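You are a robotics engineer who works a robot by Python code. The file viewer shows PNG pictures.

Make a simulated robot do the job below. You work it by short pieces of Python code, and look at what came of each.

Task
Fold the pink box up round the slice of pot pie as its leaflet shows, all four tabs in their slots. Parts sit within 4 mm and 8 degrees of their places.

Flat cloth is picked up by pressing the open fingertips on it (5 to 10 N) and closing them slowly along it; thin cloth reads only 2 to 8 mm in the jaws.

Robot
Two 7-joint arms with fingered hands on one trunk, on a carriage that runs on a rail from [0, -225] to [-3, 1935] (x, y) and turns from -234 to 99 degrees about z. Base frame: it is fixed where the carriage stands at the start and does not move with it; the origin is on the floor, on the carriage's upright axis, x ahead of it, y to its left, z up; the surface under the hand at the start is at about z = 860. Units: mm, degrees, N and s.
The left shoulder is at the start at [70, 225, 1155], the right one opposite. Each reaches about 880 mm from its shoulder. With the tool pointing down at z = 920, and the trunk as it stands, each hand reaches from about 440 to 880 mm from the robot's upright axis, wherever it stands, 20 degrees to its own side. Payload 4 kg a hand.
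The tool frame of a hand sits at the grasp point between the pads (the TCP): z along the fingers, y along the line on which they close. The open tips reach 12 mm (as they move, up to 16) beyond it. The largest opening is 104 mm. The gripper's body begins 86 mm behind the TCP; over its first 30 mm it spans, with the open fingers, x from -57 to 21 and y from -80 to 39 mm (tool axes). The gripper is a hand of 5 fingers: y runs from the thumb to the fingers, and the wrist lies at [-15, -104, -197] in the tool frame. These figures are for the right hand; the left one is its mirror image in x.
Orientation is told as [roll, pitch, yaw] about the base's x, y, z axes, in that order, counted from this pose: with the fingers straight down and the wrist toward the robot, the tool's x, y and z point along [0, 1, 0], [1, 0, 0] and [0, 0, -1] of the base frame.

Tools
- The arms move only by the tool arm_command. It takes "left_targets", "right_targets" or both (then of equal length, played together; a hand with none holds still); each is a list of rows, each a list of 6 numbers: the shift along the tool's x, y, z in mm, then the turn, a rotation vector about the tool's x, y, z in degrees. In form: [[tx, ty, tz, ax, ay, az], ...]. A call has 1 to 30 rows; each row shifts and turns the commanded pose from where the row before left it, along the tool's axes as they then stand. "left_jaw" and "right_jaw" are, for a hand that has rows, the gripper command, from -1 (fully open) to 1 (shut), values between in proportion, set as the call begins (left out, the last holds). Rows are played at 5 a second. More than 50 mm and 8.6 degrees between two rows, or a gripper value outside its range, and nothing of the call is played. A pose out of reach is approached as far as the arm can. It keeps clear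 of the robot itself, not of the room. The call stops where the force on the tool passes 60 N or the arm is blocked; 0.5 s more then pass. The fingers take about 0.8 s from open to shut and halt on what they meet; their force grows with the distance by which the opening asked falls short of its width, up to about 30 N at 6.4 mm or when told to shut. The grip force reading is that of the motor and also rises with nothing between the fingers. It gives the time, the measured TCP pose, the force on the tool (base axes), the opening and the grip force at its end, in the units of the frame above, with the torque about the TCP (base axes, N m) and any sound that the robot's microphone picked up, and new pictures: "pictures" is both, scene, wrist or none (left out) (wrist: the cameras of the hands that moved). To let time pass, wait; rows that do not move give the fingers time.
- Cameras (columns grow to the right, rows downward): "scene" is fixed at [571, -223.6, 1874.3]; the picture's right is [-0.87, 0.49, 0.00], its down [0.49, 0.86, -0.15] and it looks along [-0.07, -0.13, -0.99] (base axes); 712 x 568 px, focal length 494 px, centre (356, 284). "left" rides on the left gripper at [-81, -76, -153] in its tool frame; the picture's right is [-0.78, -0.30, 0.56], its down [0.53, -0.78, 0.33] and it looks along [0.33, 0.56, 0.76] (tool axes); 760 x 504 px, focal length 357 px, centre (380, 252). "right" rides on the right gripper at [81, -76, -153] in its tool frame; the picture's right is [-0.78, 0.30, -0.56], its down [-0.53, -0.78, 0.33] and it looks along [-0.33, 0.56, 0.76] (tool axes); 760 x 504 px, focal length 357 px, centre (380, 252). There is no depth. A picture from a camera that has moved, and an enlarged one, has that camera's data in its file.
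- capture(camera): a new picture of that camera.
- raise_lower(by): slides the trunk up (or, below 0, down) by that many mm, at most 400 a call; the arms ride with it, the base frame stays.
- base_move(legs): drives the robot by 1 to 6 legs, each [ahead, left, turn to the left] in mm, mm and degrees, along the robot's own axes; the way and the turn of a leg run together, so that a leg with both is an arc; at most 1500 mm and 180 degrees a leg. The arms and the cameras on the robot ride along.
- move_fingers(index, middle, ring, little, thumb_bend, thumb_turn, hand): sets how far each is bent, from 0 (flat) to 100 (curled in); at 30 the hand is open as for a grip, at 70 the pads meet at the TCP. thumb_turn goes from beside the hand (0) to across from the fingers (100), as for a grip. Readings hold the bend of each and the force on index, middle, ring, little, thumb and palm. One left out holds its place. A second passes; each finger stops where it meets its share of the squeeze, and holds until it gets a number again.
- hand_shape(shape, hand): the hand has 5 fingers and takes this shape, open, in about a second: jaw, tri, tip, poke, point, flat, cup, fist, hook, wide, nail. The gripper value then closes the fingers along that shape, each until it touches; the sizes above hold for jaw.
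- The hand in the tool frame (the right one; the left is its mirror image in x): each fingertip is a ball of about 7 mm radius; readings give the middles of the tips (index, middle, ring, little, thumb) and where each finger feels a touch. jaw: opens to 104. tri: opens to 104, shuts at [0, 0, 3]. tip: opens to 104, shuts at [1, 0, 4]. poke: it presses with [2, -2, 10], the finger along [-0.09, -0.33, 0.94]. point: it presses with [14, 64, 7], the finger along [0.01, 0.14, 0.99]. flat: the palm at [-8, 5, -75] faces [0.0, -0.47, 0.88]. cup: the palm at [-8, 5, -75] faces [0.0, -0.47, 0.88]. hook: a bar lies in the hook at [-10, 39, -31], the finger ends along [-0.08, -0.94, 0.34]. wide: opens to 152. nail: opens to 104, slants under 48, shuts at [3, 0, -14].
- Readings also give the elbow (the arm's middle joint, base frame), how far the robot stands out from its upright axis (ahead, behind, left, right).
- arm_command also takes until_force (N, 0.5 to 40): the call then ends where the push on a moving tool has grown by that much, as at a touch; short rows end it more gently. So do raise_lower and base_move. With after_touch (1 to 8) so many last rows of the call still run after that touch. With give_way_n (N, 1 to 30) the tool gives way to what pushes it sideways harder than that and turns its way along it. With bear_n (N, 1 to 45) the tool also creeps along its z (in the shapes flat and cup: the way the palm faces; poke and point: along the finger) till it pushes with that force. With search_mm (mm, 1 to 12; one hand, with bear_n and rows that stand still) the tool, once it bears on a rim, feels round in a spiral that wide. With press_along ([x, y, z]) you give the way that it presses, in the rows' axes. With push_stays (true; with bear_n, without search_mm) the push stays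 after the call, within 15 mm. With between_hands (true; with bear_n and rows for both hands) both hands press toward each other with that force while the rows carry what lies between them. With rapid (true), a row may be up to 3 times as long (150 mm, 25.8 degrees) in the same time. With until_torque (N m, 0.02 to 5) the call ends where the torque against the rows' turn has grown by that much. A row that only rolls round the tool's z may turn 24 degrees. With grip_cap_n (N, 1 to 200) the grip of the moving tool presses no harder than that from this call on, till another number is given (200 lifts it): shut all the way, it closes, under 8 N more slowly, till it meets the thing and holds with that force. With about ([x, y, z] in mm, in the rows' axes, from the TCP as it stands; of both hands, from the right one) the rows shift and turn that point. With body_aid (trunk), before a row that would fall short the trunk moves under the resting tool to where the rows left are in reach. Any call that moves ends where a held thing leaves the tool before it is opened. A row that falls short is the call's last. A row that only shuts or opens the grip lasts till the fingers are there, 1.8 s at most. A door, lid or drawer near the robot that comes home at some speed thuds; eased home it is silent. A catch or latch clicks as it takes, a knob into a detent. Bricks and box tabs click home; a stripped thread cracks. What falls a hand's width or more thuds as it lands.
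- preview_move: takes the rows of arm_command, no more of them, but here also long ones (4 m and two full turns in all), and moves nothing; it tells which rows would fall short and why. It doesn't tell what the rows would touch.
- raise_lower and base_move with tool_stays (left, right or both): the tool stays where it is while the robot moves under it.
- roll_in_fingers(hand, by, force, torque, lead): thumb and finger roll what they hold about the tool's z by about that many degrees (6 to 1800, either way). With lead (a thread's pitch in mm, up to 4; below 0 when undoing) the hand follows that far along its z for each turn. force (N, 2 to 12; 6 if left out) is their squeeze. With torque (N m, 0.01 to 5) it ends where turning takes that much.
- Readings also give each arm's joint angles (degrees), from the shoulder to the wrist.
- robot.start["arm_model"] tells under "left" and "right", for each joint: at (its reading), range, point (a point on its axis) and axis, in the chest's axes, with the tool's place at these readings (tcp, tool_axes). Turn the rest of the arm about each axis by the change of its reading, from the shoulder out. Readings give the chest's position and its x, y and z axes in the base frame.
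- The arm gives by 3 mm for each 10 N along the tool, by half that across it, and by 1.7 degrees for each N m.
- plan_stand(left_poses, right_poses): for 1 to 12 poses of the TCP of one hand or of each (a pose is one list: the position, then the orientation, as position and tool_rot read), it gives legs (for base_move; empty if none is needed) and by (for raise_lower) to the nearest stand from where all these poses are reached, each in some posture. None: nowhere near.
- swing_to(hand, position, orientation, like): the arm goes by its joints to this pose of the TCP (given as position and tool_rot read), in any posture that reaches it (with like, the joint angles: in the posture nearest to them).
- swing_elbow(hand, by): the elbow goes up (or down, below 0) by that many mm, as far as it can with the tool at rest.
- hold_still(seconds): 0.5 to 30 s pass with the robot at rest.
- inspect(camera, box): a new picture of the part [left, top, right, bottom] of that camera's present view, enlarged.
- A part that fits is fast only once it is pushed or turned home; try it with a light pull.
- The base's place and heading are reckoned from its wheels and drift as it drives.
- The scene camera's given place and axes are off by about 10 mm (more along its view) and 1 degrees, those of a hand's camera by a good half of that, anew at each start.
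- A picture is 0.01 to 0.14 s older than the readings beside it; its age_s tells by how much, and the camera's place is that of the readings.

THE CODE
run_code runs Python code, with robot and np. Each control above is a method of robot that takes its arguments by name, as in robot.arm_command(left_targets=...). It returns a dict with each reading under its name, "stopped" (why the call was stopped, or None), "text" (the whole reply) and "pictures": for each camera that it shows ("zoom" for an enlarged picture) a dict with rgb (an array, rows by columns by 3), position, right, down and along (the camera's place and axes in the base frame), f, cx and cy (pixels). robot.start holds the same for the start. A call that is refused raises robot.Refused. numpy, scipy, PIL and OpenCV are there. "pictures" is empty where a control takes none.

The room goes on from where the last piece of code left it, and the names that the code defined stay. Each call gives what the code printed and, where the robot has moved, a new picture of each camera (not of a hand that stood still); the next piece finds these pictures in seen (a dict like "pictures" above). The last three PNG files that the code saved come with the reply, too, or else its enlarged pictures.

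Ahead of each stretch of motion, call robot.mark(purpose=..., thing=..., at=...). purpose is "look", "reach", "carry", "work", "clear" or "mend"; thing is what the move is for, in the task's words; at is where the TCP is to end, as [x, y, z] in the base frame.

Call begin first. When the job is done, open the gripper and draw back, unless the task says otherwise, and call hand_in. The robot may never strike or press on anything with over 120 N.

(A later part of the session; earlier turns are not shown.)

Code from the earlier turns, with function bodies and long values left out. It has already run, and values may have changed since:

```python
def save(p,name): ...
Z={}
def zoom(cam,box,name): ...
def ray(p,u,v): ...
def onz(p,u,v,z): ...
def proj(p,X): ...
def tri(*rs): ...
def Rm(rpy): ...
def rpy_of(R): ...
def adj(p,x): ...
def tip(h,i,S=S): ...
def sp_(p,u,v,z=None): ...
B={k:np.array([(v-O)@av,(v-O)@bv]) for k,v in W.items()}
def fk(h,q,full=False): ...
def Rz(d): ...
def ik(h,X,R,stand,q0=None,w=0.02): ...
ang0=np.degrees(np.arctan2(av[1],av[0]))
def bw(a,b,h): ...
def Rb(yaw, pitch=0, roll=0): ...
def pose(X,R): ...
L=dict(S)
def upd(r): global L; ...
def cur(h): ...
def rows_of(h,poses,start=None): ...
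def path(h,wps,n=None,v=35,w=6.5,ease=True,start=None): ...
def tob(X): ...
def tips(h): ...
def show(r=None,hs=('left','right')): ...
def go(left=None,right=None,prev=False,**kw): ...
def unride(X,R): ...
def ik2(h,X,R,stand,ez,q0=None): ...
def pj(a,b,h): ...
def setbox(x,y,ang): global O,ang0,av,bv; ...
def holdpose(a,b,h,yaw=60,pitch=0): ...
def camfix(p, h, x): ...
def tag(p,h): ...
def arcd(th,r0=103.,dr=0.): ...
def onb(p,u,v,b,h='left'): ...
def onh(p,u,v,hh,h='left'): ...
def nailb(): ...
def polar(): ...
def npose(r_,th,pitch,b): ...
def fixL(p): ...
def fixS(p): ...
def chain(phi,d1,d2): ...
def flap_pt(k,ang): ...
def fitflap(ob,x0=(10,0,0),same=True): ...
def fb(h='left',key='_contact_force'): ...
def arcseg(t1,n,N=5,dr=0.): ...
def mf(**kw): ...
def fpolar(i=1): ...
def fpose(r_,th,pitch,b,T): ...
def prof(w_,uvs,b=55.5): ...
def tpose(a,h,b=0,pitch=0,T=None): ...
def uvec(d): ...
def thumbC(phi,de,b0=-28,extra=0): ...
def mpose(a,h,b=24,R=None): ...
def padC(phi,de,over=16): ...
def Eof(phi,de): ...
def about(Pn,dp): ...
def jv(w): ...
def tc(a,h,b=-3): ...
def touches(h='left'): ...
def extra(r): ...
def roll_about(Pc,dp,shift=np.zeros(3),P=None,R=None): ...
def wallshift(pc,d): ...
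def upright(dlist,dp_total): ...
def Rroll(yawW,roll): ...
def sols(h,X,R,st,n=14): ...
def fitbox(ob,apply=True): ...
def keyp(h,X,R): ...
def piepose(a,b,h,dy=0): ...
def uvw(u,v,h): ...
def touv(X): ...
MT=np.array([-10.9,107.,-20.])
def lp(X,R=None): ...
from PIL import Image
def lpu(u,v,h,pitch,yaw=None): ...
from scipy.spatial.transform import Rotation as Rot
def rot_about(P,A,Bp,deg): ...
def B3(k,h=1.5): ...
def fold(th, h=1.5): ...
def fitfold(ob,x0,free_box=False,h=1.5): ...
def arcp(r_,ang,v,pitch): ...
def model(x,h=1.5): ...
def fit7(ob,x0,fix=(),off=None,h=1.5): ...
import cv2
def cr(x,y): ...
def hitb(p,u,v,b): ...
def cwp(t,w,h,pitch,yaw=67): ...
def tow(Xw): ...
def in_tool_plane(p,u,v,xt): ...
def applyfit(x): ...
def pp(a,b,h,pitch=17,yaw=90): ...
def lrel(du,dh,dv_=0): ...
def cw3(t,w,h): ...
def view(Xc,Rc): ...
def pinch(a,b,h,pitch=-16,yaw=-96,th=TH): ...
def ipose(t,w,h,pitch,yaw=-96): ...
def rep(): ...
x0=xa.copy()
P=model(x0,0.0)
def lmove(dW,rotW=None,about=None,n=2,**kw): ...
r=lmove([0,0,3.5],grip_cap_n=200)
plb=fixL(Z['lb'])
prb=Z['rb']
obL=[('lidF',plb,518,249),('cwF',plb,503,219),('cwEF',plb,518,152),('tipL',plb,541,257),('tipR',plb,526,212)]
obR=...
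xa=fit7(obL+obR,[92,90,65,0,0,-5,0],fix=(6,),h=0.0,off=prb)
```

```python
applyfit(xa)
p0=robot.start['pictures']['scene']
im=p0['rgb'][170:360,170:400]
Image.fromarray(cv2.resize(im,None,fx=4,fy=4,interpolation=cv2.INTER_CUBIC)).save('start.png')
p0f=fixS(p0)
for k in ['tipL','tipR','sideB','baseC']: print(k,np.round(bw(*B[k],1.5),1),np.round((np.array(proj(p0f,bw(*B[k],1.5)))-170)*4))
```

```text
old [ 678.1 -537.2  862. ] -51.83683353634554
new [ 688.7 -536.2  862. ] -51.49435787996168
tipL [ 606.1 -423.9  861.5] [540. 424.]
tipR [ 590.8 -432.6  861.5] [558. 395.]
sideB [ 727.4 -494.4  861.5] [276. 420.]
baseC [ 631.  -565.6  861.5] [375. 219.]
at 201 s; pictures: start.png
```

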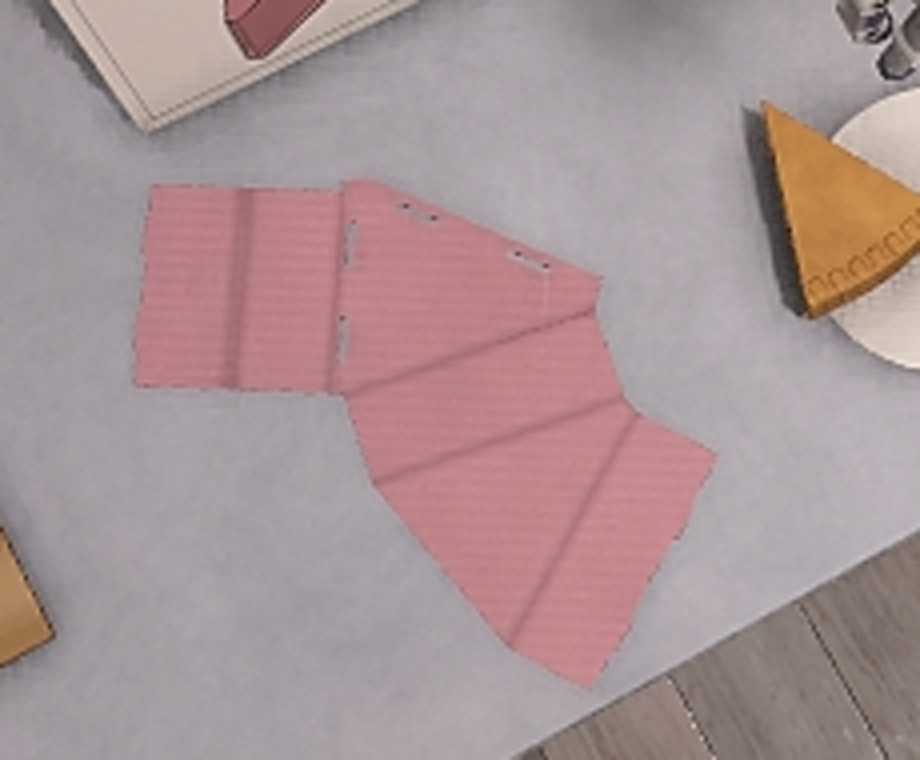

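```python
S={k:onz(p0f,170+(u+0.5)/4-0.5,170+(v+0.5)/4-0.5,861.5) for k,(u,v) in {'tipR':(602,276),'tipL':(595,311),'sideB':(346,396),'baseC':(364,177)}.items()}
for k in S: print(k,np.round(S[k],1),np.round(bw(*B[k],1.5)-S[k],1))
cS=np.mean([S[k] for k in S],0); cN=np.mean([bw(*B[k],1.5) for k in S],0)
print('centre shift',np.round(cN-cS,1),np.linalg.norm(cN-cS))
a_=(S['sideB']+S['baseC'])/2-(S['tipL']+S['tipR'])/2; b_=(bw(*B['sideB'],0)+bw(*B['baseC'],0))/2-(bw(*B['tipL'],0)+bw(*B['tipR'],0))/2
print('turn',np.degrees(np.arctan2(b_[1],b_[0])-np.arctan2(a_[1],a_[0])))
```

```text
tipR [ 539.8 -479.2  861.5] [51.  46.6  0. ]
tipL [ 552.2 -464.2  861.5] [53.9 40.3  0. ]
sideB [ 689.6 -488.6  861.5] [37.9 -5.8  0. ]
baseC [ 625.6 -590.2  861.5] [ 5.3 24.6  0. ]
centre shift [37.  26.4  0. ] 45.505977515822515
turn -20.32859100770739
at 201 s; pictures: none, as the robot has not moved
```

```python
X,R=cur('left'); c0=bw(-60,0,0); c0[2]=X[2]
def rig(f,dz=0,extraW=(0,0,0)):
    Q=Rot.from_euler('z',13*f,degrees=True).as_matrix()
    return (c0+Q@(X-c0)+np.array([-19,-15,0])*f+np.array([0,0,dz])+np.array(extraW),Q@R)
carry=path('left',[rig(0.5),rig(1)],n=5)
lift=path('left',[rig(1,14),rig(1,45,(-4,-6,0)),rig(1,82,(6,-8,0))],n=5,start=carry[-1])
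pv=go(left=carry+lift,prev=True)['text']
if pv.startswith('every row is in reach'):
    robot.mark(purpose='mend',thing='pink box (slide it back)',at=[float(x) for x in carry[-1][0]])
    r=go(left=carry); last=r; extra(r); print(L['left_finger forces'],L['left_fingertips'])
    robot.mark(purpose='clear',thing='pink box',at=[float(x) for x in lift[-1][0]])
    lift=path('left',[rig(1,14),rig(1,45,(-4,-6,0)),rig(1,82,(6,-8,0))],n=5)
    r=go(left=lift); last=r; extra(r)
    zoom('right',[430,20,700,220],'rb')
    zoom('left',[250,140,580,480],'lb')
```

```text
: [0.0, 0.03, -0.05], 'right_grip_width': 0.0, 'right_grip_force': 0.0, 'right_shape': 'flat', 'right_bend': [0.0, 0.0, 0.0, 2.0, 70.0, 0.0], 'right_finger forces': [0.1, 0.0, 0.0, 0.1, 0.0, 0.1], 'right_fingertips': [[12.5, 96.0, -25.5], [-10.6, 106.0, -18.9], [-31.6, 98.6, -23.1], [-53.7, 72.7, -33.3], [39.5, 55.9, -46.8]], 'right_joint angles': [60.1, 19.9, -68.4, 90.9, 74.3, -63.6, -19.8], 'right_elbow': [-9.0, -695.5, 1009.5], 'trunk travel left (down, up)': [-660.0, 280.0], 'robot x, y, heading': [1.0, -213.6, -49.0], 'stands out': [695.0, 1879.0, 1642.0, 396.0], 'chest position': [0.8, -214.8, 1164.5], 'chest axes': [[0.6533, -0.7571, 0.0002], [0.7571, 0.6533, -0.0002], [0.0, 0.0003, 1.0]]}
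[0.5, 0.1, 0.1, 0.0, 1.4, 0.1] [[-3.5, 46.6, 5.7], [11.0, 103.1, -16.9], [32.5, 94.0, -21.3], [52.3, 73.0, -32.8], [-6.6, -44.1, 4.0]]
stopped: stopped in row 3 (left hand): the held thing left the tool; the commanded pose is now the measured one t 203.6 {'stopped': 'stopped in row 3 (left hand): the held thing left the tool; the commanded pose is now the measured one', 'text': "time_s: 203.6\nleft_position: [613.4, -502.8, 914.1]\nleft_tool_rot: [-0.4, 16.9, -124.7]\nleft_contact_force: [0.2, 0.0, -0.1]\nleft_ft_torque: [-0.03, 0.02, -0.03]\nleft_grip_width: 78.9\nleft_grip_force: 0.5\nleft_shape: fingers\nleft_bend: [37.0, 2.0, 3.0, 5.0, 33.0, 100.0]\nleft_finger forces: [0.4, 0.0, 0.1, 0.0, 0.0, 0.0]\nleft_fingertips: [[-2.8, 47.1, 5.5], [11.0, 103.1, -16.9], [31.3, 94.8, -20.7], [52.3, 73.0, -32.8], [3.9, -47.2, 2.7]]\nleft_touch: [[-1.5, 44.9, 12.7], -, -, -, -]\nleft_joint angles: [94.4, 43.7, -101.7, 71.2, 111.9, -70.2, -52.3]\nleft_elbow: [553.4, -173.6, 1173.3]\nright_position: [384.2, -565.8, 858.4]\nright_tool_rot: [0.2, -0.9, 31.9]\nright_contact_force: [-0.4, 0.8, 0.3]\nright_ft_torque: [-0.01, 0.01, 0.02]\nright_grip_width: 0.0\nright_grip_force: 0.1\nright_shape: flat\nright_bend: [0.0, 0.0, 0.0, 3.0, 70.0, 0.0]\nright_finger forces: [0.0, 0.0, 0.1, 0.1, 0.0, 0.0]\nright_fingertips: [[12.5, 96.0, -25.5], [-10.6, 106.0, -18.9], [-31.6, 98.6, -23.1], [-53.2, 73.0, -32.4], [39.5, 55.9, -46.8]]\nright_joint angles: [61.0, 19.9, -68.1, 91.4, 74.8, -64.4, -19.2]\nright_elbow: [-11.6, -695.1, 1002.5]\nleft joints allow a turn about the tool's z of: [70.0, -220.0]\ntrunk travel left (down, up): [-651.0, 289.0]\nrobot x, y, heading: [1.0, -213.7, -49.0]\nstands out: [697.0, 1879.0, 1642.0, 396.0]\nchest position: [1.6, -216.1, 1155.4]\nchest axes: [[0.6533, -0.7571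, -0.0008], [0.7571, 0.6533, -0.0008], [0.0011, -0.0001, 1.0]]\nstopped in row 3 (left hand): the held thing left the tool; the commanded pose is now the measured one", 'time_s': 203.6, 'left_position': [613.4, -502.8, 914.1], 'left_tool_rot': [-0.4, 16.9, -124.7], 'left_contact_force': [0.2, 0.0, -0.1], 'left_ft_torque': [-0.03, 0.02, -0.03], 'left_grip_width': 78.9, 'left_grip_force': 0.5, 'left_shape': 'fingers', 'left_bend': [37.0, 2.0, 3.0, 5.0, 33.0, 100.0], 'left_finger forces': [0.4, 0.0, 0.1, 0.0, 0.0, 0.0], 'left_fingertips': [[-2.8, 47.1, 5.5], [11.0, 103.1, -16.9], [31.3, 94.8, -20.7], [52.3, 73.0, -32.8], [3.9, -47.2, 2.7]], 'left_touch': [[-1.5, 44.9, 12.7], None, None, None, None], 'left_joint angles': [94.4, 43.7, -101.7, 71.2, 111.9, -70.2, -52.3], 'left_elbow': [553.4, -173.6, 1173.3], 'right_position': [384.2, -565.8, 858.4], 'right_tool_rot': [0.2, -0.9, 31.9], 'right_contact_force': [-0.4, 0.8, 0.3], 'right_ft_torque': [-0.01, 0.01, 0.02], 'right_grip_width': 0.0, 'right_grip_force': 0.1, 'right_shape': 'flat', 'right_bend': [0.0, 0.0, 0.0, 3.0, 70.0, 0.0], 'right_finger forces': [0.0, 0.0, 0.1, 0.1, 0.0, 0.0], 'right_fingertips': [[12.5, 96.0, -25.5], [-10.6, 106.0, -18.9], [-31.6, 98.6, -23.1], [-53.2, 73.0, -32.4], [39.5, 55.9, -46.8]], 'right_joint angles': [61.0, 19.9, -68.1, 91.4, 74.8, -64.4, -19.2], 'right_elbow': [-11.6, -695.1, 1002.5], "left joints allow a turn about the tool's z of": [70.0, -220.0], 'trunk travel left (down, up)': [-651.0, 289.0], 'robot x, y, heading': [1.0, -213.7, -49.0], 'stands out': [697.0, 1879.0, 1642.0, 396.0], 'chest position': [1.6, -216.1, 1155.4], 'chest axes': [[0.6533, -0.7571, -0.0008], [0.7571, 0.6533, -0.0008], [0.0011, -0.0001, 1.0]], 'stopped in row 3 (left hand)': 'the held thing left the tool; the commanded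 pose is now the measured one'}
left pos [613.4, -502.8, 914.1] box [-73.1 -38.2  54.1] rot [-0.4, 16.9, -124.7] F [0.2, 0.0, -0.1] T [-0.03, 0.02, -0.03] w 78.9 g 0.5 ff [0.4, 0.0, 0.1, 0.0, 0.0, 0.0]
    elbow [553.4, -173.6, 1173.3] q [94.4, 43.7, -101.7, 71.2, 111.9, -70.2, -52.3] chest z 1155.4
    tips(box) [[-63.2, -80.6, 35.2], [-32.5, -134.1, 40.2], [-15.0, -121.6, 46.1], [0.1, -98.9, 63.9], [-82.6, 7.0, 65.2]]
{'stopped': 'stopped in row 3 (left hand): the held thing left the tool; the commanded pose is now the measured one', 'text': "time_s: 203.6\nleft_position: [613.4, -502.8, 914.1]\nleft_tool_rot: [-0.4, 16.9, -124.7]\nleft_contact_force: [0.2, 0.0, -0.1]\nleft_ft_torque: [-0.03, 0.02, -0.03]\nleft_grip_width: 78.9\nleft_grip_force: 0.5\nleft_shape: fingers\nleft_bend: [37.0, 2.0, 3.0, 5.0, 33.0, 100.0]\nleft_finger forces: [0.4, 0.0, 0.1, 0.0, 0.0, 0.0]\nleft_fingertips: [[-2.8, 47.1, 5.5], [11.0, 103.1, -16.9], [31.3, 94.8, -20.7], [52.3, 73.0, -32.8], [3.9, -47.2, 2.7]]\nleft_touch: [[-1.5, 44.9, 12.7], -, -, -, -]\nleft_joint angles: [94.4, 43.7, -101.7, 71.2, 111.9, -70.2, -52.3]\nleft_elbow: [553.4, -173.6, 1173.3]\nright_position: [384.2, -565.8, 858.4]\nright_tool_rot: [0.2, -0.9, 31.9]\nright_contact_force: [-0.4, 0.8, 0.3]\nright_ft_torque: [-0.01, 0.01, 0.02]\nright_grip_width: 0.0\nright_grip_force: 0.1\nright_shape: flat\nright_bend: [0.0, 0.0, 0.0, 3.0, 70.0, 0.0]\nright_finger forces: [0.0, 0.0, 0.1, 0.1, 0.0, 0.0]\nright_fingertips: [[12.5, 96.0, -25.5], [-10.6, 106.0, -18.9], [-31.6, 98.6, -23.1], [-53.2, 73.0, -32.4], [39.5, 55.9, -46.8]]\nright_joint angles: [61.0, 19.9, -68.1, 91.4, 74.8, -64.4, -19.2]\nright_elbow: [-11.6, -695.1, 1002.5]\nleft joints allow a turn about the tool's z of: [70.0, -220.0]\ntrunk travel left (down, up): [-651.0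, 289.0]\nrobot x, y, heading: [1.0, -213.7, -49.0]\nstands out: [697.0, 1879.0, 1642.0, 396.0]\nchest position: [1.6, -216.1, 1155.4]\nchest axes: [[0.6533, -0.7571, -0.0008], [0.7571, 0.6533, -0.0008], [0.0011, -0.0001, 1.0]]\nstopped in row 3 (left hand): the held thing left the tool; the commanded pose is now the measured one", 'time_s': 203.6, 'left_position': [613.4, -502.8, 914.1], 'left_tool_rot': [-0.4, 16.9, -124.7], 'left_contact_force': [0.2, 0.0, -0.1], 'left_ft_torque': [-0.03, 0.02, -0.03], 'left_grip_width': 78.9, 'left_grip_force': 0.5, 'left_shape': 'fingers', 'left_bend': [37.0, 2.0, 3.0, 5.0, 33.0, 100.0], 'left_finger forces': [0.4, 0.0, 0.1, 0.0, 0.0, 0.0], 'left_fingertips': [[-2.8, 47.1, 5.5], [11.0, 103.1, -16.9], [31.3, 94.8, -20.7], [52.3, 73.0, -32.8], [3.9, -47.2, 2.7]], 'left_joint angles': [94.4, 43.7, -101.7, 71.2, 111.9, -70.2, -52.3], 'left_elbow': [553.4, -173.6, 1173.3], 'right_position': [384.2, -565.8, 858.4], 'right_tool_rot': [0.2, -0.9, 31.9], 'right_contact_force': [-0.4, 0.8, 0.3], 'right_ft_torque': [-0.01, 0.01, 0.02], 'right_grip_width': 0.0, 'right_grip_force': 0.1, 'right_shape': 'flat', 'right_bend': [0.0, 0.0, 0.0, 3.0, 70.0, 0.0], 'right_finger forces': [0.0, 0.0, 0.1, 0.1, 0.0, 0.0], 'right_fingertips': [[12.5, 96.0, -25.5], [-10.6, 106.0, -18.9], [-31.6, 98.6, -23.1], [-53.2, 73.0, -32.4], [39.5, 55.9, -46.8]], 'right_joint angles': [61.0, 19.9, -68.1, 91.4, 74.8, -64.4, -19.2], 'right_elbow': [-11.6, -695.1, 1002.5], 'trunk travel left (down, up)': [-651.0, 289.0], 'robot x, y, heading': [1.0, -213.7, -49.0], 'stands out': [697.0, 1879.0, 1642.0, 396.0], 'chest position': [1.6, -216.1, 1155.4], 'chest axes': [[0.6533, -0.7571, -0.0008], [0.7571, 0.6533, -0.0008], [0.0011, -0.0001, 1.0]], 'stopped in row 3 (left hand)':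 'the held thing left the tool; the commanded pose is now the measured one'}
at 204 s; pictures: scene, left, rb.png, lb.png
```

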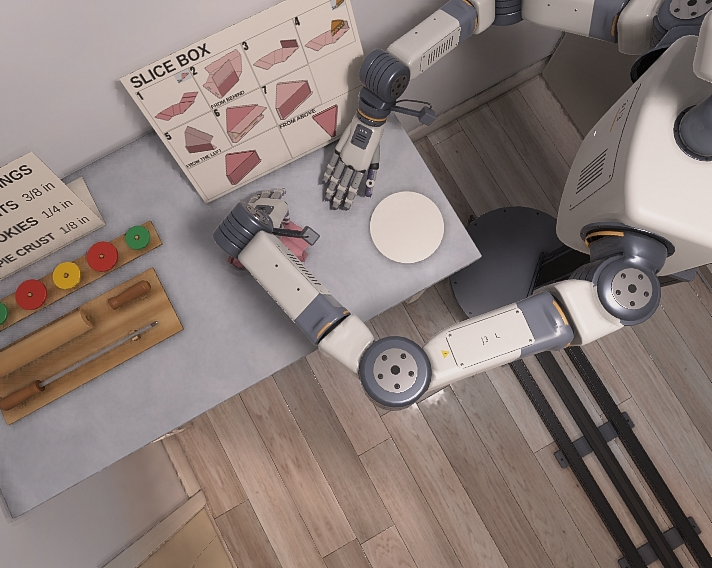

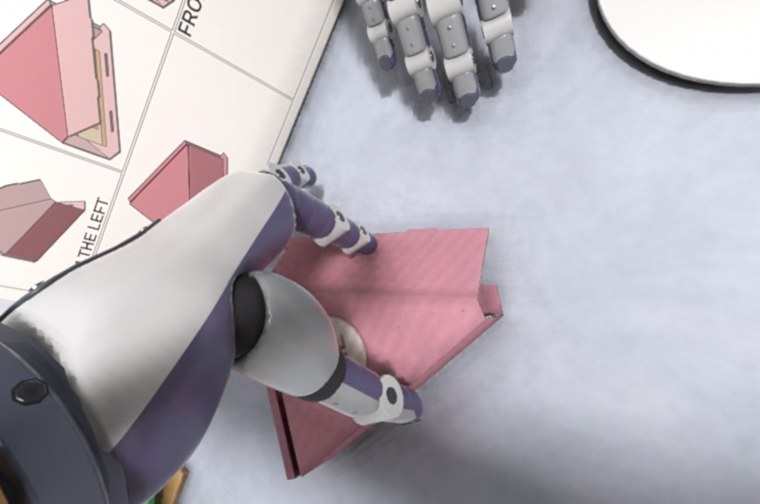

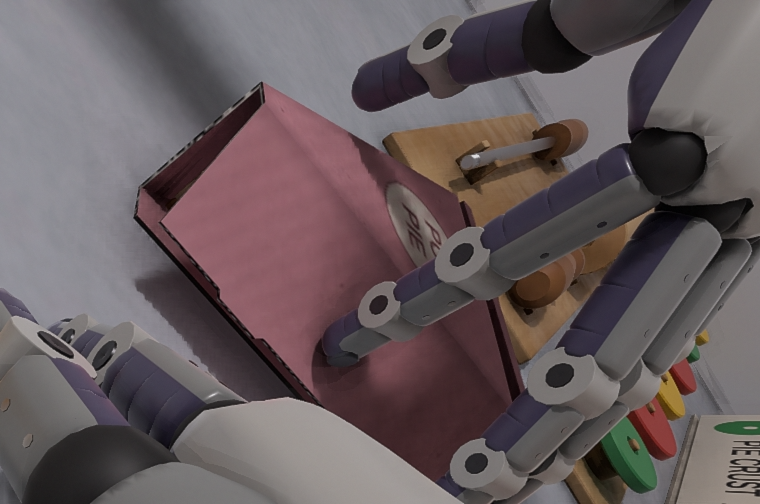

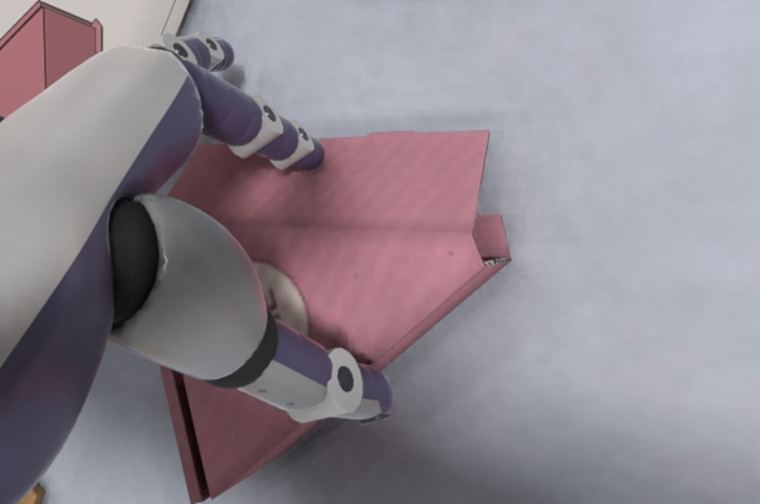

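```python
def ex(r):
    print('stopped:',r.get('stopped'),'t',r.get('time_s'),{k:v for k,v in r.items() if ('heard' in k or 'pressing' in k or 'mean force' in k)})
import io,contextlib
def gq(**kw):
    with contextlib.redirect_stdout(io.StringIO()):
        r=go(**kw)
    if not kw.get('prev'): ex(r)
    return r
plb=fixL(Z['lb']); prb=Z['rb']
obL=[('lidF',plb,485,265),('cwF',plb,473,233),('cwEF',plb,490,130),('tipL',plb,510,260),('tipR',plb,502,214),('lidB',plb,212,497)]
obR=[('lidF',prb,262,81),('cwF',prb,264,102),('cwEF',prb,161,221),('tipL',prb,140,186),('tipR',prb,135,216)]
xa=fit7(obL+obR,[92,85,40,0,-15,10,0],fix=(6,),h=0.0,off=prb)
applyfit(xa); x0=xa.copy(); x0[3:]=0
cN=np.mean([bw(*B[k],1.5) for k in S],0); print('shift',np.round(cN-cS,1),ang0+31.2)
print('bw top-left outer',np.round(tob(onz(plb,191,503,911)),1),'inner',np.round(tob(onz(plb,203,499,911)),1))
PK=np.array([-2,-2,10.])
def poke(a,b,h,yawW=-98,pitch=-14):
    Rc=Rb(yawW-ang0,pitch); return (bw(a,b,h)-Rc@PK,Rc)
Xl,Rl=cur('left')
hovp=poke(-1,28,108)
pll=path('left',[(Xl+[0,0,45],Rl),hovp],n=8)
print(gq(left=pll+path('left',[poke(-1,28,45)],n=4,start=pll[-1]),prev=True)['text'][:200])
prr=path('right',[cwp(108,62,80,8,61),cwp(108,37,76,8,61),cwp(108,30,15,14,61),cwp(108,8,30,14,61)],n=16)
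print(gq(right=prr,prev=True)['text'][:200])
for p_ in (cwp(108,62,80,8,61),cwp(108,30,15,14,61)):
    wr=p_[0]+p_[1]@np.array([-15,-104,-197.]); print(np.round(wr),(wr[1]+665+(wr[2]-860)*0.607)*0.855)
```

```text
th1,th2,th3,dx,dy,rot,tilt [ 92.5  88.7  38.8  14.3 -18.3   6.5   0. ] off [ 1.2 -1.7] res [ 0.3  0.  -0.5  0.5 -0.1 -0.3  0.7 -0.7 -0.2  0.3 -0.4  0.2 -0.6  0.3
  0.7 -0.2 -0.5  0.   0.2  0.2  0.3 -0.4]
old [ 688.7 -536.2  862. ] -51.49435787996168
new [ 688.4 -554.3  862. ] -44.97392795528663
shift [30.6  2.4  0. ] -13.773927955286627
bw top-left outer [ 2.  55.5 51. ] inner [-4.5 54.9 51. ]
every row is in reach
left fingertips at the last pose, as now bent (base frame): [[698.0, -582.0, 898.0], [703.0, -644.0, 907.0], [725.0, -640.0, 913.0], [747.0, -624.0, 930.0], [717.0, -494.0, 924.0
every row is in reach
right fingertips at the last pose, as now bent (base frame): [[605.0, -542.0, 894.0], [622.0, -562.0, 890.0], [619.0, -584.0, 893.0], [600.0, -613.0, 895.0], [554.0, -528.0, 905.
[ 350. -651. 1086.] 128.98366272361423
[ 366. -642.  996.] 89.82677962281207
at 204 s; pictures: scene
```

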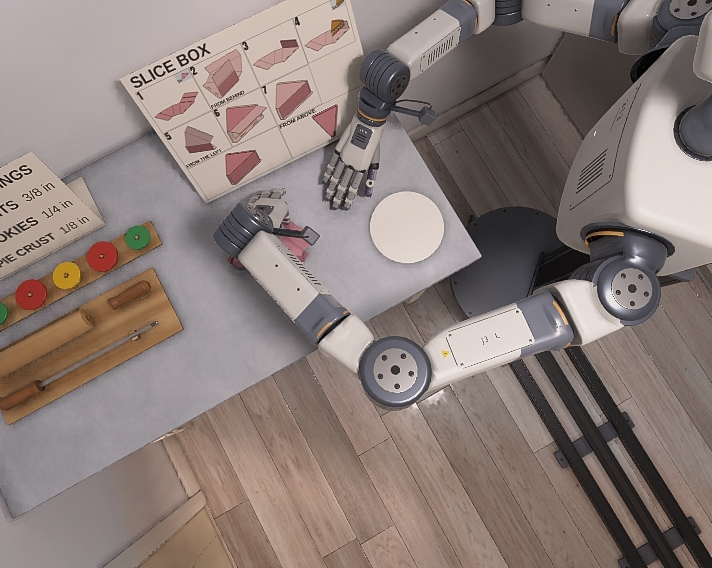

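```python
Xl,Rl=cur('left')
pll=path('left',[(Xl+[0,-3,55],Rl),hovp],n=9)
prr=path('right',[cwp(108,64,82,8,61)],n=9)
pv=gq(left=pll,right=prr,prev=True)['text']
if pv.startswith('every row is in reach'):
    robot.mark(purpose='reach',thing='back wall (hold the box down)',at=[float(x) for x in poke(-1,28,51)[0]])
    r=gq(left=pll,right=prr); last=r
    if r.get('stopped') is None:
        r=robot.hand_shape(shape='poke',hand='left'); upd(r); last=r
    print(L['left_bend'],L['left_fingertips']); print([np.round(tob(t),1) for t in tips('left')],np.round(tow(tips('right')[1]),1))
```

```text
stopped: None t 205.8 {}
[69.0, 90.0, 93.0, 93.0, 100.0, 100.0] [[-2.3, 5.2, 3.6], [9.1, -4.3, -42.4], [24.6, -6.0, -52.2], [38.9, -8.2, -57.1], [-4.8, -0.7, -38.2]]
[array([  1.3,  20.5, 113.2]), array([ 11.4,  25.6, 160.2]), array([ 24.1,  34.3, 170.3]), array([ 35. ,  43.6, 175.6]), array([  1.8,  15.3, 155.2])] [105.1  65.1  83.1]
at 207 s; pictures: scene, right, left
```

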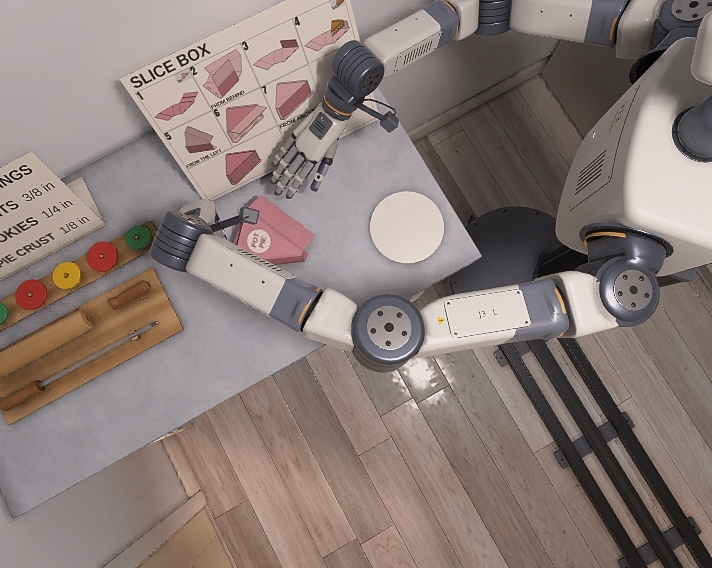

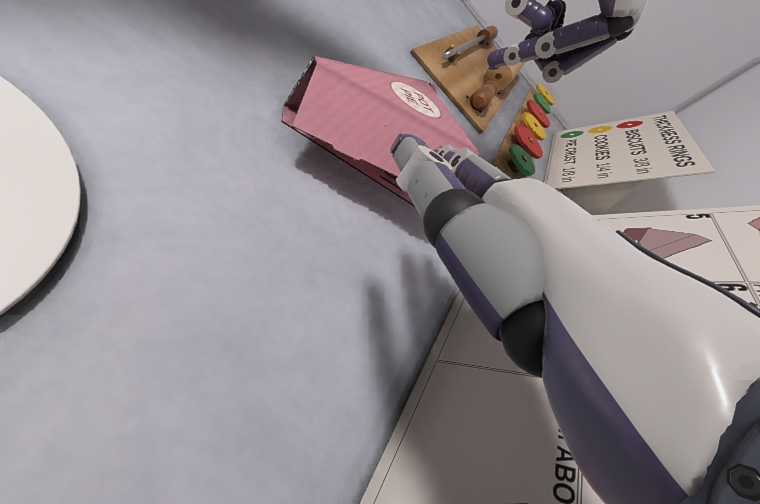

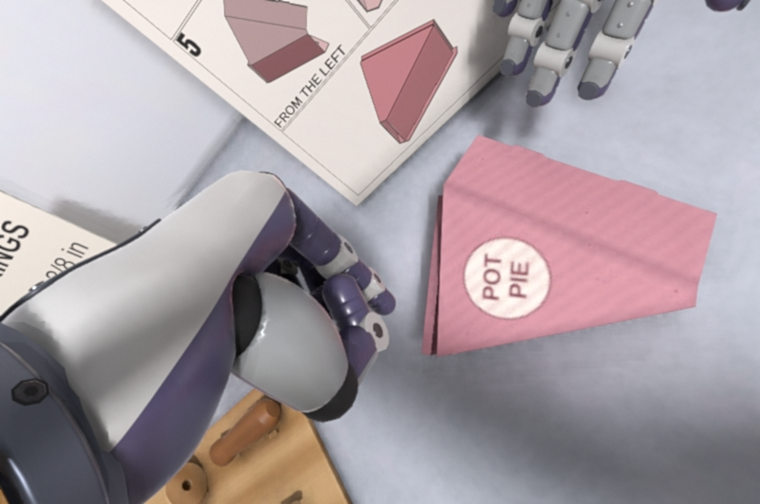

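```python
zoom('left',[380,110,740,380],'lb')
zoom('left',[380,260,500,370],'lb2')
zoom('right',[260,30,500,220],'rb')
zoom('scene',[222,185,330,275],'sh')
```

```text
at 207 s; pictures: lb2.png, rb.png, sh.png
```

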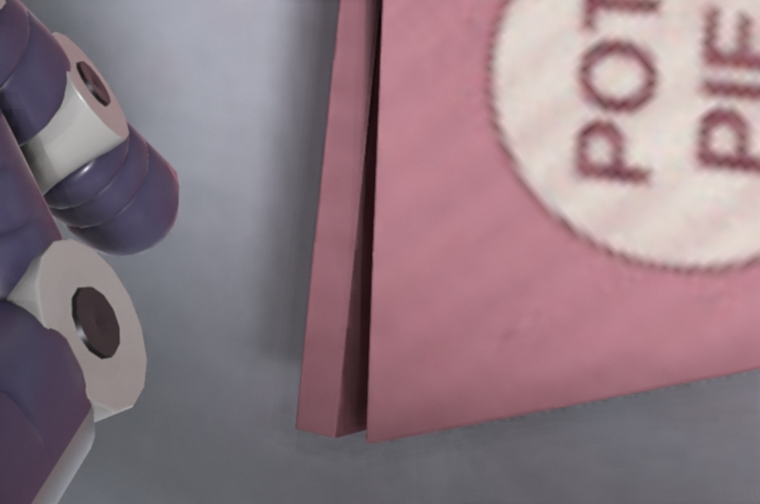

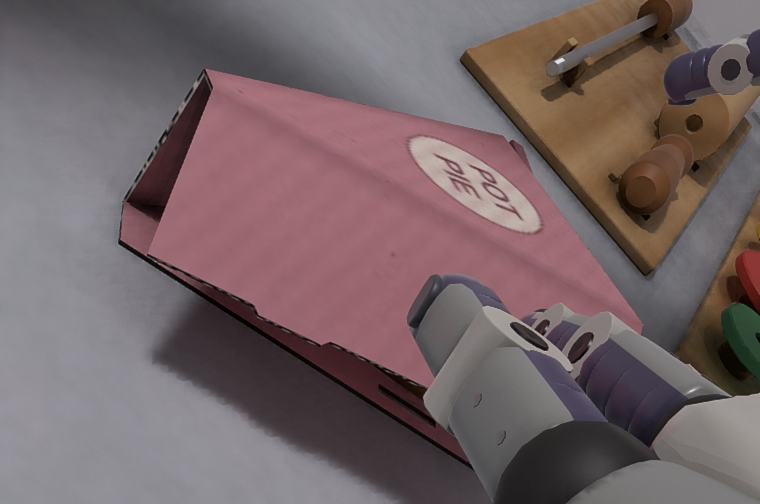

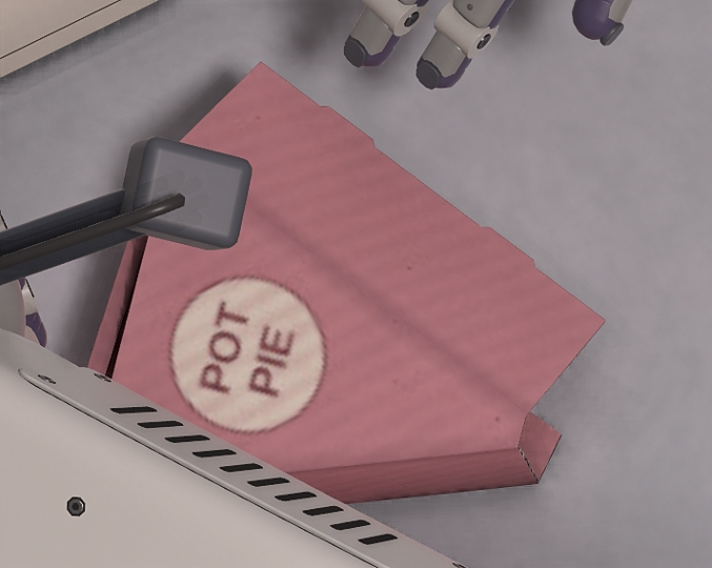

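```python
pl0=fixL(seen['left']) if 'left' in seen else None
pl2=fixL(Z['lb2']); prb=Z['rb']; ps=fixS(Z['sh'])
r_=robot.capture(camera='left'); pl0=fixL(r_['pictures']['left'])
obL=[('lidB',pl2,367,442),('lidF',pl0,696,306),('cwF',pl0,698,283),('cwEF',pl0,717,214),('cwEB',pl0,479,135),('cwB',pl0,444,184)]
obR=[('lidF',prb,205,68),('cwF',prb,213,86),('cwEF',prb,149,254),('tipL',prb,123,203),('tipR',prb,119,241),('lidB',prb,503,135)]
obS=[('cwEB',ps,261,61),('cwEF',ps,606,321),('cwF',ps,527,414),('lidF',ps,517,447),('tipL',ps,539,484),('tipR',ps,562,435)]
xl=fit7(obL,[92.5,68,37,0,0,0,0],fix=(6,),h=0.0)
xs=fit7(obS,[92.5,68,37,0,0,0,0],fix=(6,0),h=0.0)
xa=fit7(obL+obR+obS,[92,68,37,0,0,0,0],fix=(6,),h=0.0,off=prb)
applyfit(xa)
for nm,(u,v) in [('outer end',(296,429)),('inner end',(336,437)),('outer mid',(319,205)),('inner mid',(358,205)),('lidB',(367,442))]:
    print(nm,np.round(tob(onz(pl2,u,v,911)),1))
print('ball proj',np.round(proj(pl2,tips('left')[0]),1),'seen ~ (128,203)', np.round(tob(tips('left')[0]),1))
print('right ball proj',np.round(proj(ps,tips('right')[1]),1),np.round(tow(tips('right')[1]),1))
P=model(np.r_[xa[:3],0,0,0,0],0.0)
for k in ['cwF','cwB','cwEF','cwEB','t4a','t4b']: print(k,np.round(tow(bw(*P[k])),1))
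```

```text
th1,th2,th3,dx,dy,rot,tilt [90.1 78.2 38.6 -0.6 -2.8  0.3  0. ] off [] res [ 0.3 -0.7  0.4 -0.5 -0.3  1.3 -0.4 -0.6  0.1  0.1  0.3  0.4]
th1,th2,th3,dx,dy,rot,tilt [92.5 74.4 39.8 -1.4 -1.2  0.2  0. ] off [] res [ 0.3  0.  -0.4 -0.2 -0.2  0.7  1.   0.2 -0.2 -0.8 -0.4 -0. ]
th1,th2,th3,dx,dy,rot,tilt [92.4 75.3 38.9 -1.4 -0.9  0.3  0. ] off [-0.1 -1.9] res [ 0.4 -0.6  0.5 -0.6 -0.1  1.2 -0.6 -1.  -0.3 -0.2  0.1  0.4 -0.3  0.4
  0.5  0.3 -0.5 -0.1  0.7 -0.9  0.6 -0.6 -1.   0.9  0.5  0.6 -0.2 -0.1
 -0.2  0.8  1.   0.3 -0.2 -0.7 -0.4  0. ]
old [ 688.4 -554.3  862. ] -44.97392795528663
new [ 687.  -553.7  862. ] -44.659619129908165
outer end [ 3.4 56.  51. ]
inner end [-3.  55.9 51. ]
outer mid [ 3.4 22.8 51. ]
inner mid [-2.7 21.9 51. ]
lidB [-7.7 55.7 51. ]
ball proj [131.2 192.4] seen ~ (128,203) [  2.8  21.1 113.2]
right ball proj [375.9  48.4] [105.5  63.9  83.1]
cwF [ 1.2  1.3 53.3]
cwB [140.1  -0.2  73.2]
cwEF [ 5.5 44.8 28.9]
cwEB [144.2  43.6  48.6]
t4a [100.8  45.5  41.5]
t4b [118.8  45.6  44. ]
at 207 s; pictures: none, as the robot has not moved
```

```python
Xl,Rl=cur('left'); t0=tips('left')[0]
def lto(a,b,h): return (Xl+bw(a,b,h)-t0,Rl)
pll=path('left',[lto(0.5,25,85),lto(0,26,66)],n=4)
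prr=path('right',[cwp(108,42,73,8,61)],n=4)
r=gq(left=pll,right=prr); last=r
print(np.round(tob(tips('left')[0]),1),np.round(tow(tips('right')[1]),1),L['right_finger forces'])
Xl,Rl=cur('left'); t0=tips('left')[0]
r=gq(left=path('left',[lto(0,26,54)],n=3,ease=False),until_force=3); last=r
print(np.round(tob(tips('left')[0]),1),L['left_finger forces'],touches('left'),L['left_contact_force'])
zoom('left',[330,200,500,340],'lb2')
```

```text
stopped: None t 208.2 {}
[-1.9 29.1 67.9] [108.   43.1  68.5] [0.0, 0.0, 0.1, 0.0, 0.1, 0.0]
stopped: stopped in row 3 (left hand): the force on the tool changed by as much as was asked; the commanded pose now lies on the row's line, as far along as the tool got t 209.4 {}
[-0.2 26.9 60.9] [0.8, 0.0, 0.1, 0.0, 0.0, 0.0] [[-0.8, 24.4, 51.7], None, None, None, None] [0.0, -0.5, 0.4]
at 209 s; pictures: scene, right, left, lb2.png
```

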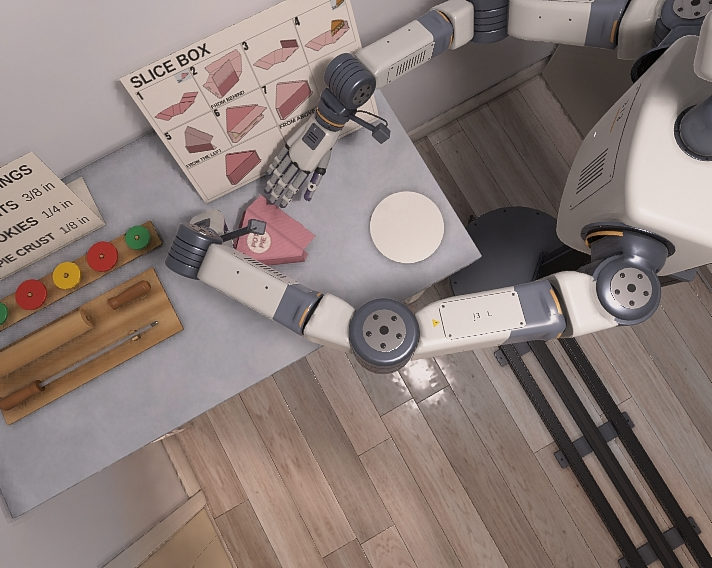

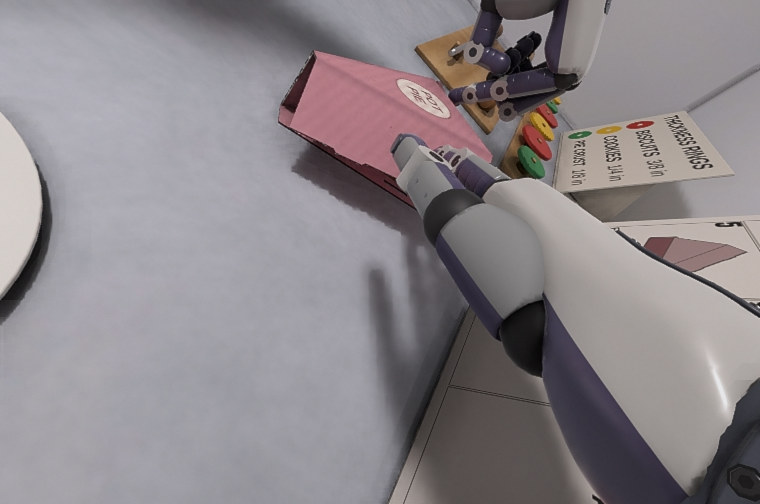

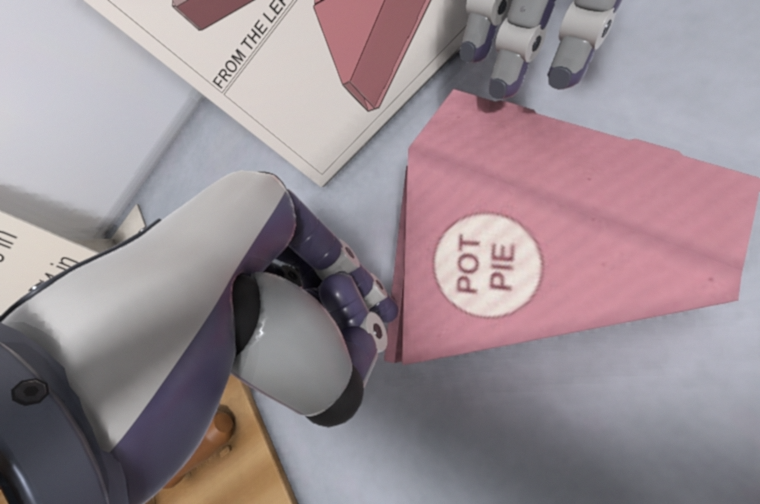

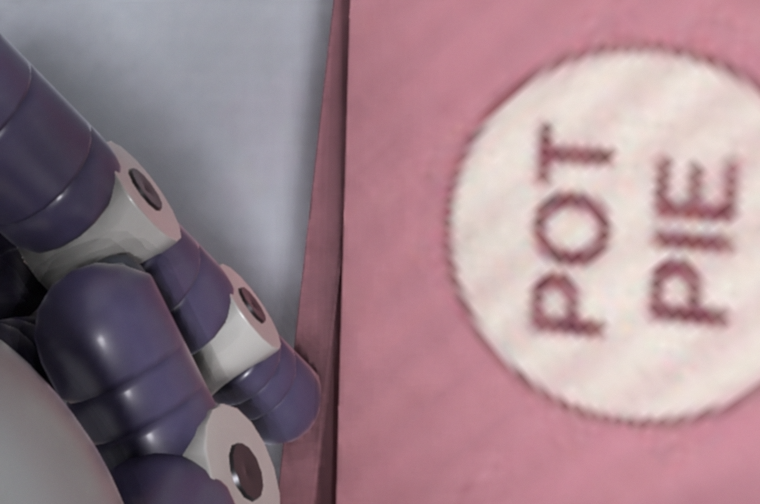

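```python
Xl,Rl=cur('left')
robot.mark(purpose='work',thing='back wall (hold the box down)',at=[float(x) for x in Xl])
r=robot.arm_command(left_targets=[[0]*6]*7,bear_n=14,push_stays=True,press_along=[float(x) for x in Rl.T@np.array([0,0,-1.])]); upd(r); last=r; ex(r)
print(np.round(tob(tips('left')[0]),1),L['left_finger forces'],touches('left'),L['left_contact_force'],L['left_fingertips'][0])
zoom('left',[330,200,500,340],'lb2')
zoom('right',[260,30,560,220],'rb')
```

```text
stopped: None t 211.3 {'left_mean force': [1.44, -2.05, 10.52], 'left_still pressing with': 14, 'right_mean force': [-0.07, 0.08, -0.02]}
[-2.3 26.9 58.9] [14.8, 0.1, 0.1, 0.1, 0.0, 0.0] [[-1.8, 23.8, 50.2], None, None, None, None] [1.9, -1.3, 15.0] [-2.5, -3.3, 2.3]
at 211 s; pictures: scene, lb2.png, rb.png
```

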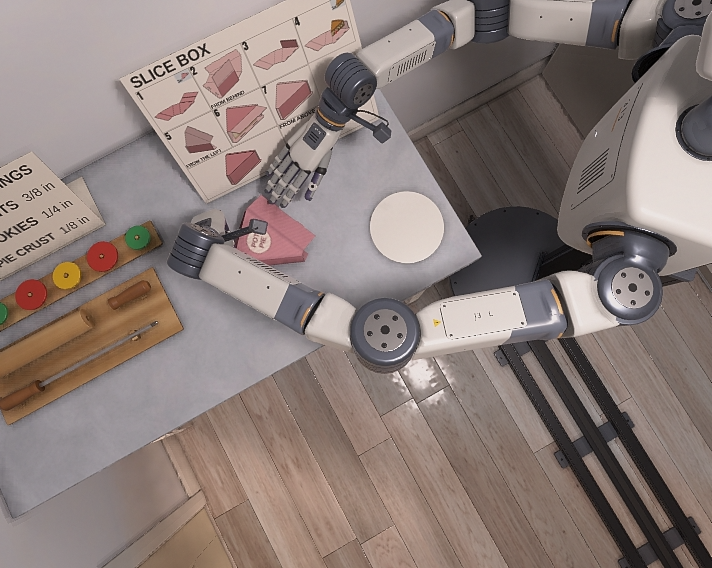

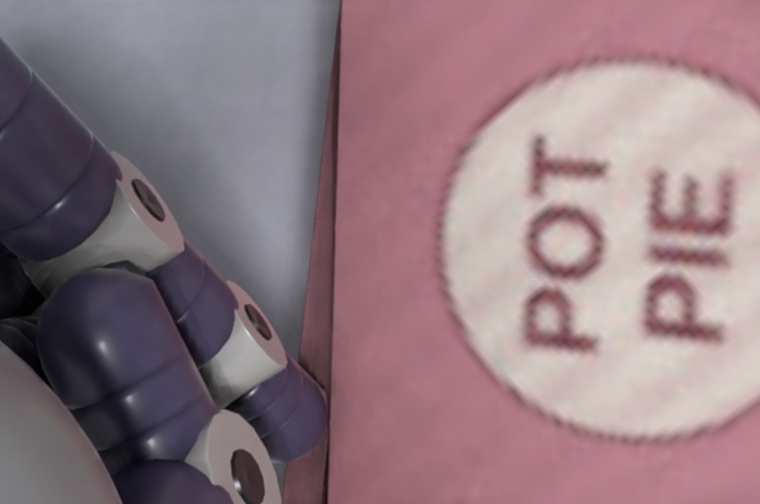

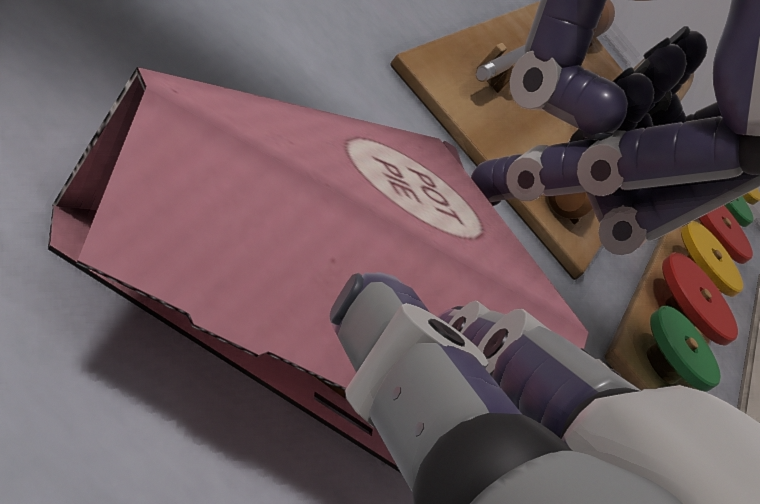

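```python
def rrep():
    print('right twh',np.round(tow(tips('right')[1]),1),'nominal',np.round(tow(cur('right')[0]+cur('right')[1]@MT),1),L['right_finger forces'],L['right_contact_force'],[None if t is None else np.round(tow(bw(*t)),1) for t in touches('right')])
    print('left',np.round(tob(tips('left')[0]),1),L['left_finger forces'][0],L['left_contact_force'])
    zoom('right',[260,30,560,220],'rb')
    zoom('left',[360,60,760,390],'lb')
    zoom('scene',[222,185,330,275],'sh')
prr=path('right',[cwp(108,38,57,9,61),cwp(108,35,33,12,61),cwp(108,30.5,18,14,61),cwp(108,25,17,14,61),cwp(108,19.5,21,14,61)],n=13)
robot.mark(purpose='work',thing='closing wall (step 7)',at=[float(x) for x in prr[-1][0]])
r=gq(right=prr); last=r; rrep()
```

```text
stopped: None t 214.4 {'left_still pressing with': 14}
right twh [110.8  21.2  18.1] nominal [111.5  20.3  20.8] [0.0, 2.4, 0.0, 0.0, 0.1, 0.1] [-2.4, -1.7, -0.1] [None, array([106.7,  13.7,  18.9]), None, None, None]
left [ 0.1 26.8 60.4] 13.6 [-0.1, 1.4, 14.1]
at 214 s; pictures: scene, right, rb.png, lb.png, sh.png
```

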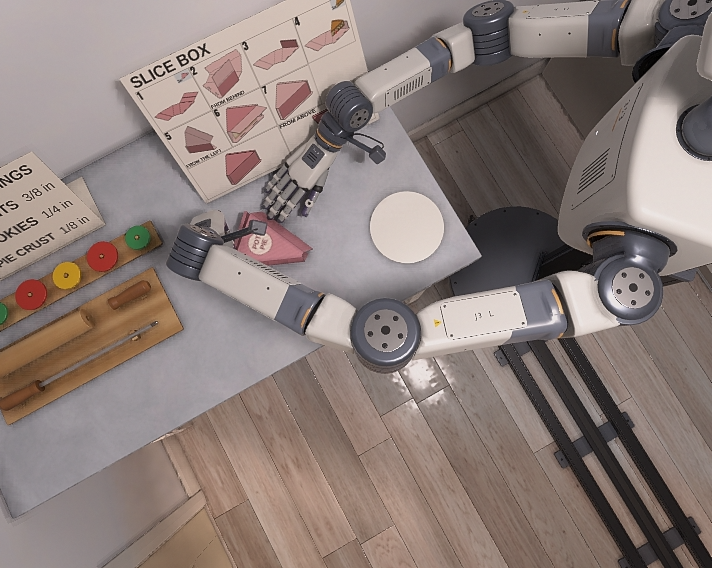

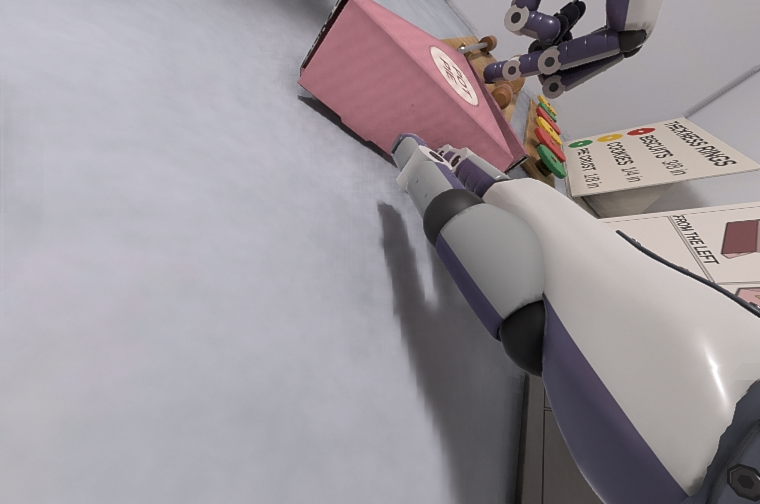

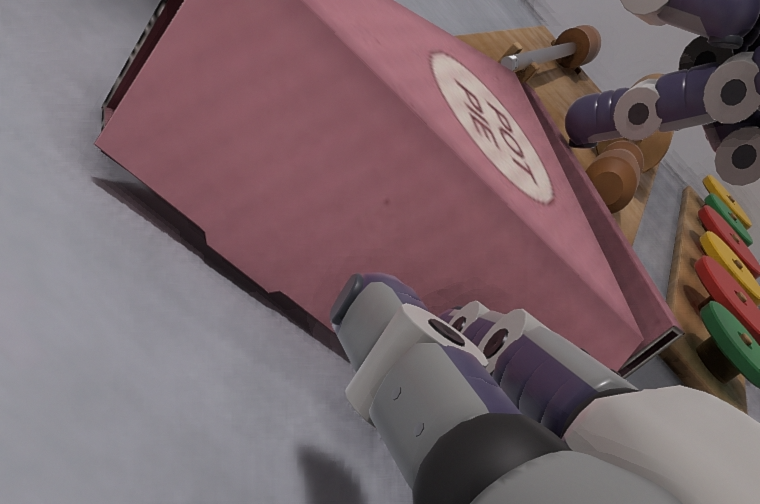

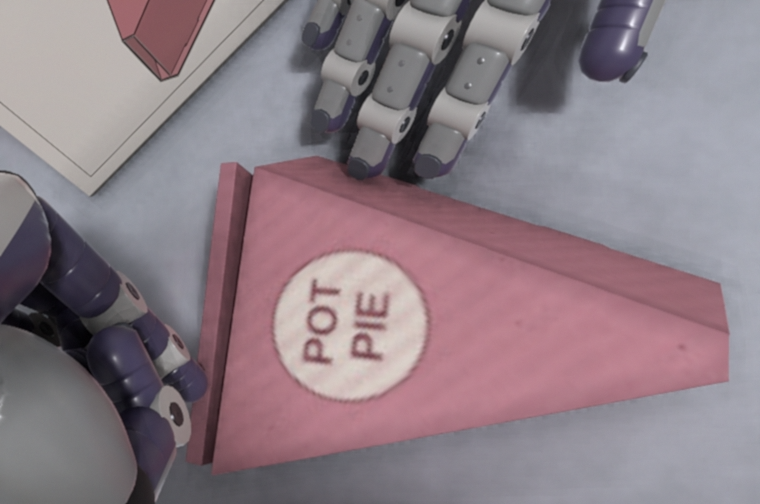

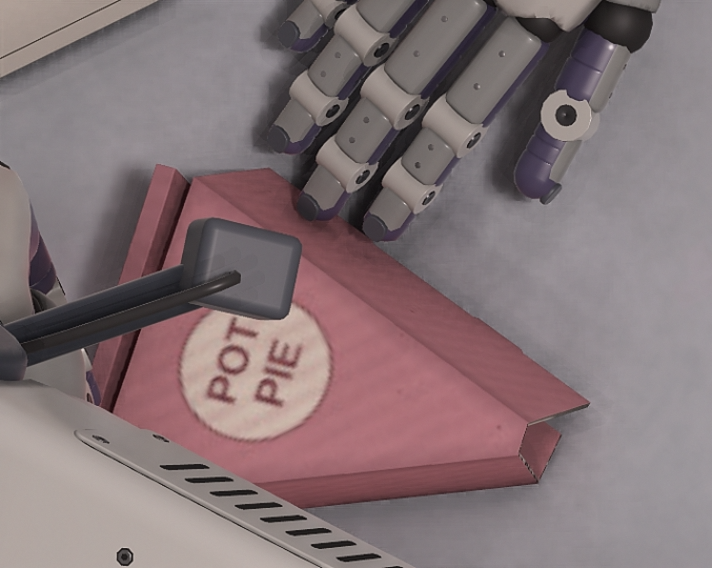

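```python
def bwtop(p,pts): print('back wall top',[np.round(tob(onz(p,u,v,911))[:2],1) for u,v in pts])
plb=fixL(Z['lb']); ps=fixS(Z['sh']); prb=Z['rb']
obL=[('lidB',plb,213,473),('lidF',plb,728,381),('cwF',plb,728,334),('cwEF',plb,720,284),('cwEB',plb,315,155),('cwB',plb,255,167)]
obS=[('cwEB',ps,268,168),('cwEF',ps,589,403),('cwF',ps,526,425),('lidF',ps,518,454),('tipL',ps,539,484),('tipR',ps,562,435),('cwB',ps,195,177)]
xa=fit7(obL+obS,[92,88,66,0,0,0,0],fix=(6,),h=0.0,off=plb)
P=model(xa,0.0)
for k in ['cwF','cwB','cwEF','cwEB','t3a','t4a','t4b']: print(k,np.round(tow(bw(*P[k])),1))
bwtop(plb,[(221,162),(237,163),(188,461),(203,463),(213,473)])
bwtop(ps,[(156,165),(175,166)])
```

```text
th1,th2,th3,dx,dy,rot,tilt [90.2 94.  61.   0.   0.2 -0.2  0. ] off [0.2 0.1] res [-0.7  0.1  0.8 -0.5  0.1  0.6 -0.9 -0.3  1.2  0.3 -0.5 -0.2  0.4 -0.2
 -0.1 -0.1  0.4 -0.3  0.6  0.4 -0.4 -0.4 -0.6  0.4 -0.6  0.1]
cwF [-0.  -0.2 50.8]
cwB [140.1   0.2  43.4]
cwEF [-2.1 22.2  5.9]
cwEB [137.9  22.7  -1.7]
t3a [27.8 23.2  2.4]
t4a [93.9 23.4 -0.9]
t4b [112.   23.5  -2.1]
back wall top [array([  1.2, -55.2]), array([ -5.4, -54.4]), array([ 0.5, 54.6]), array([-5.4, 54.1]), array([-9.7, 56.6])]
back wall top [array([  2.1, -54.7]), array([ -4., -56.])]
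at 214 s; pictures: none, as the robot has not moved
```

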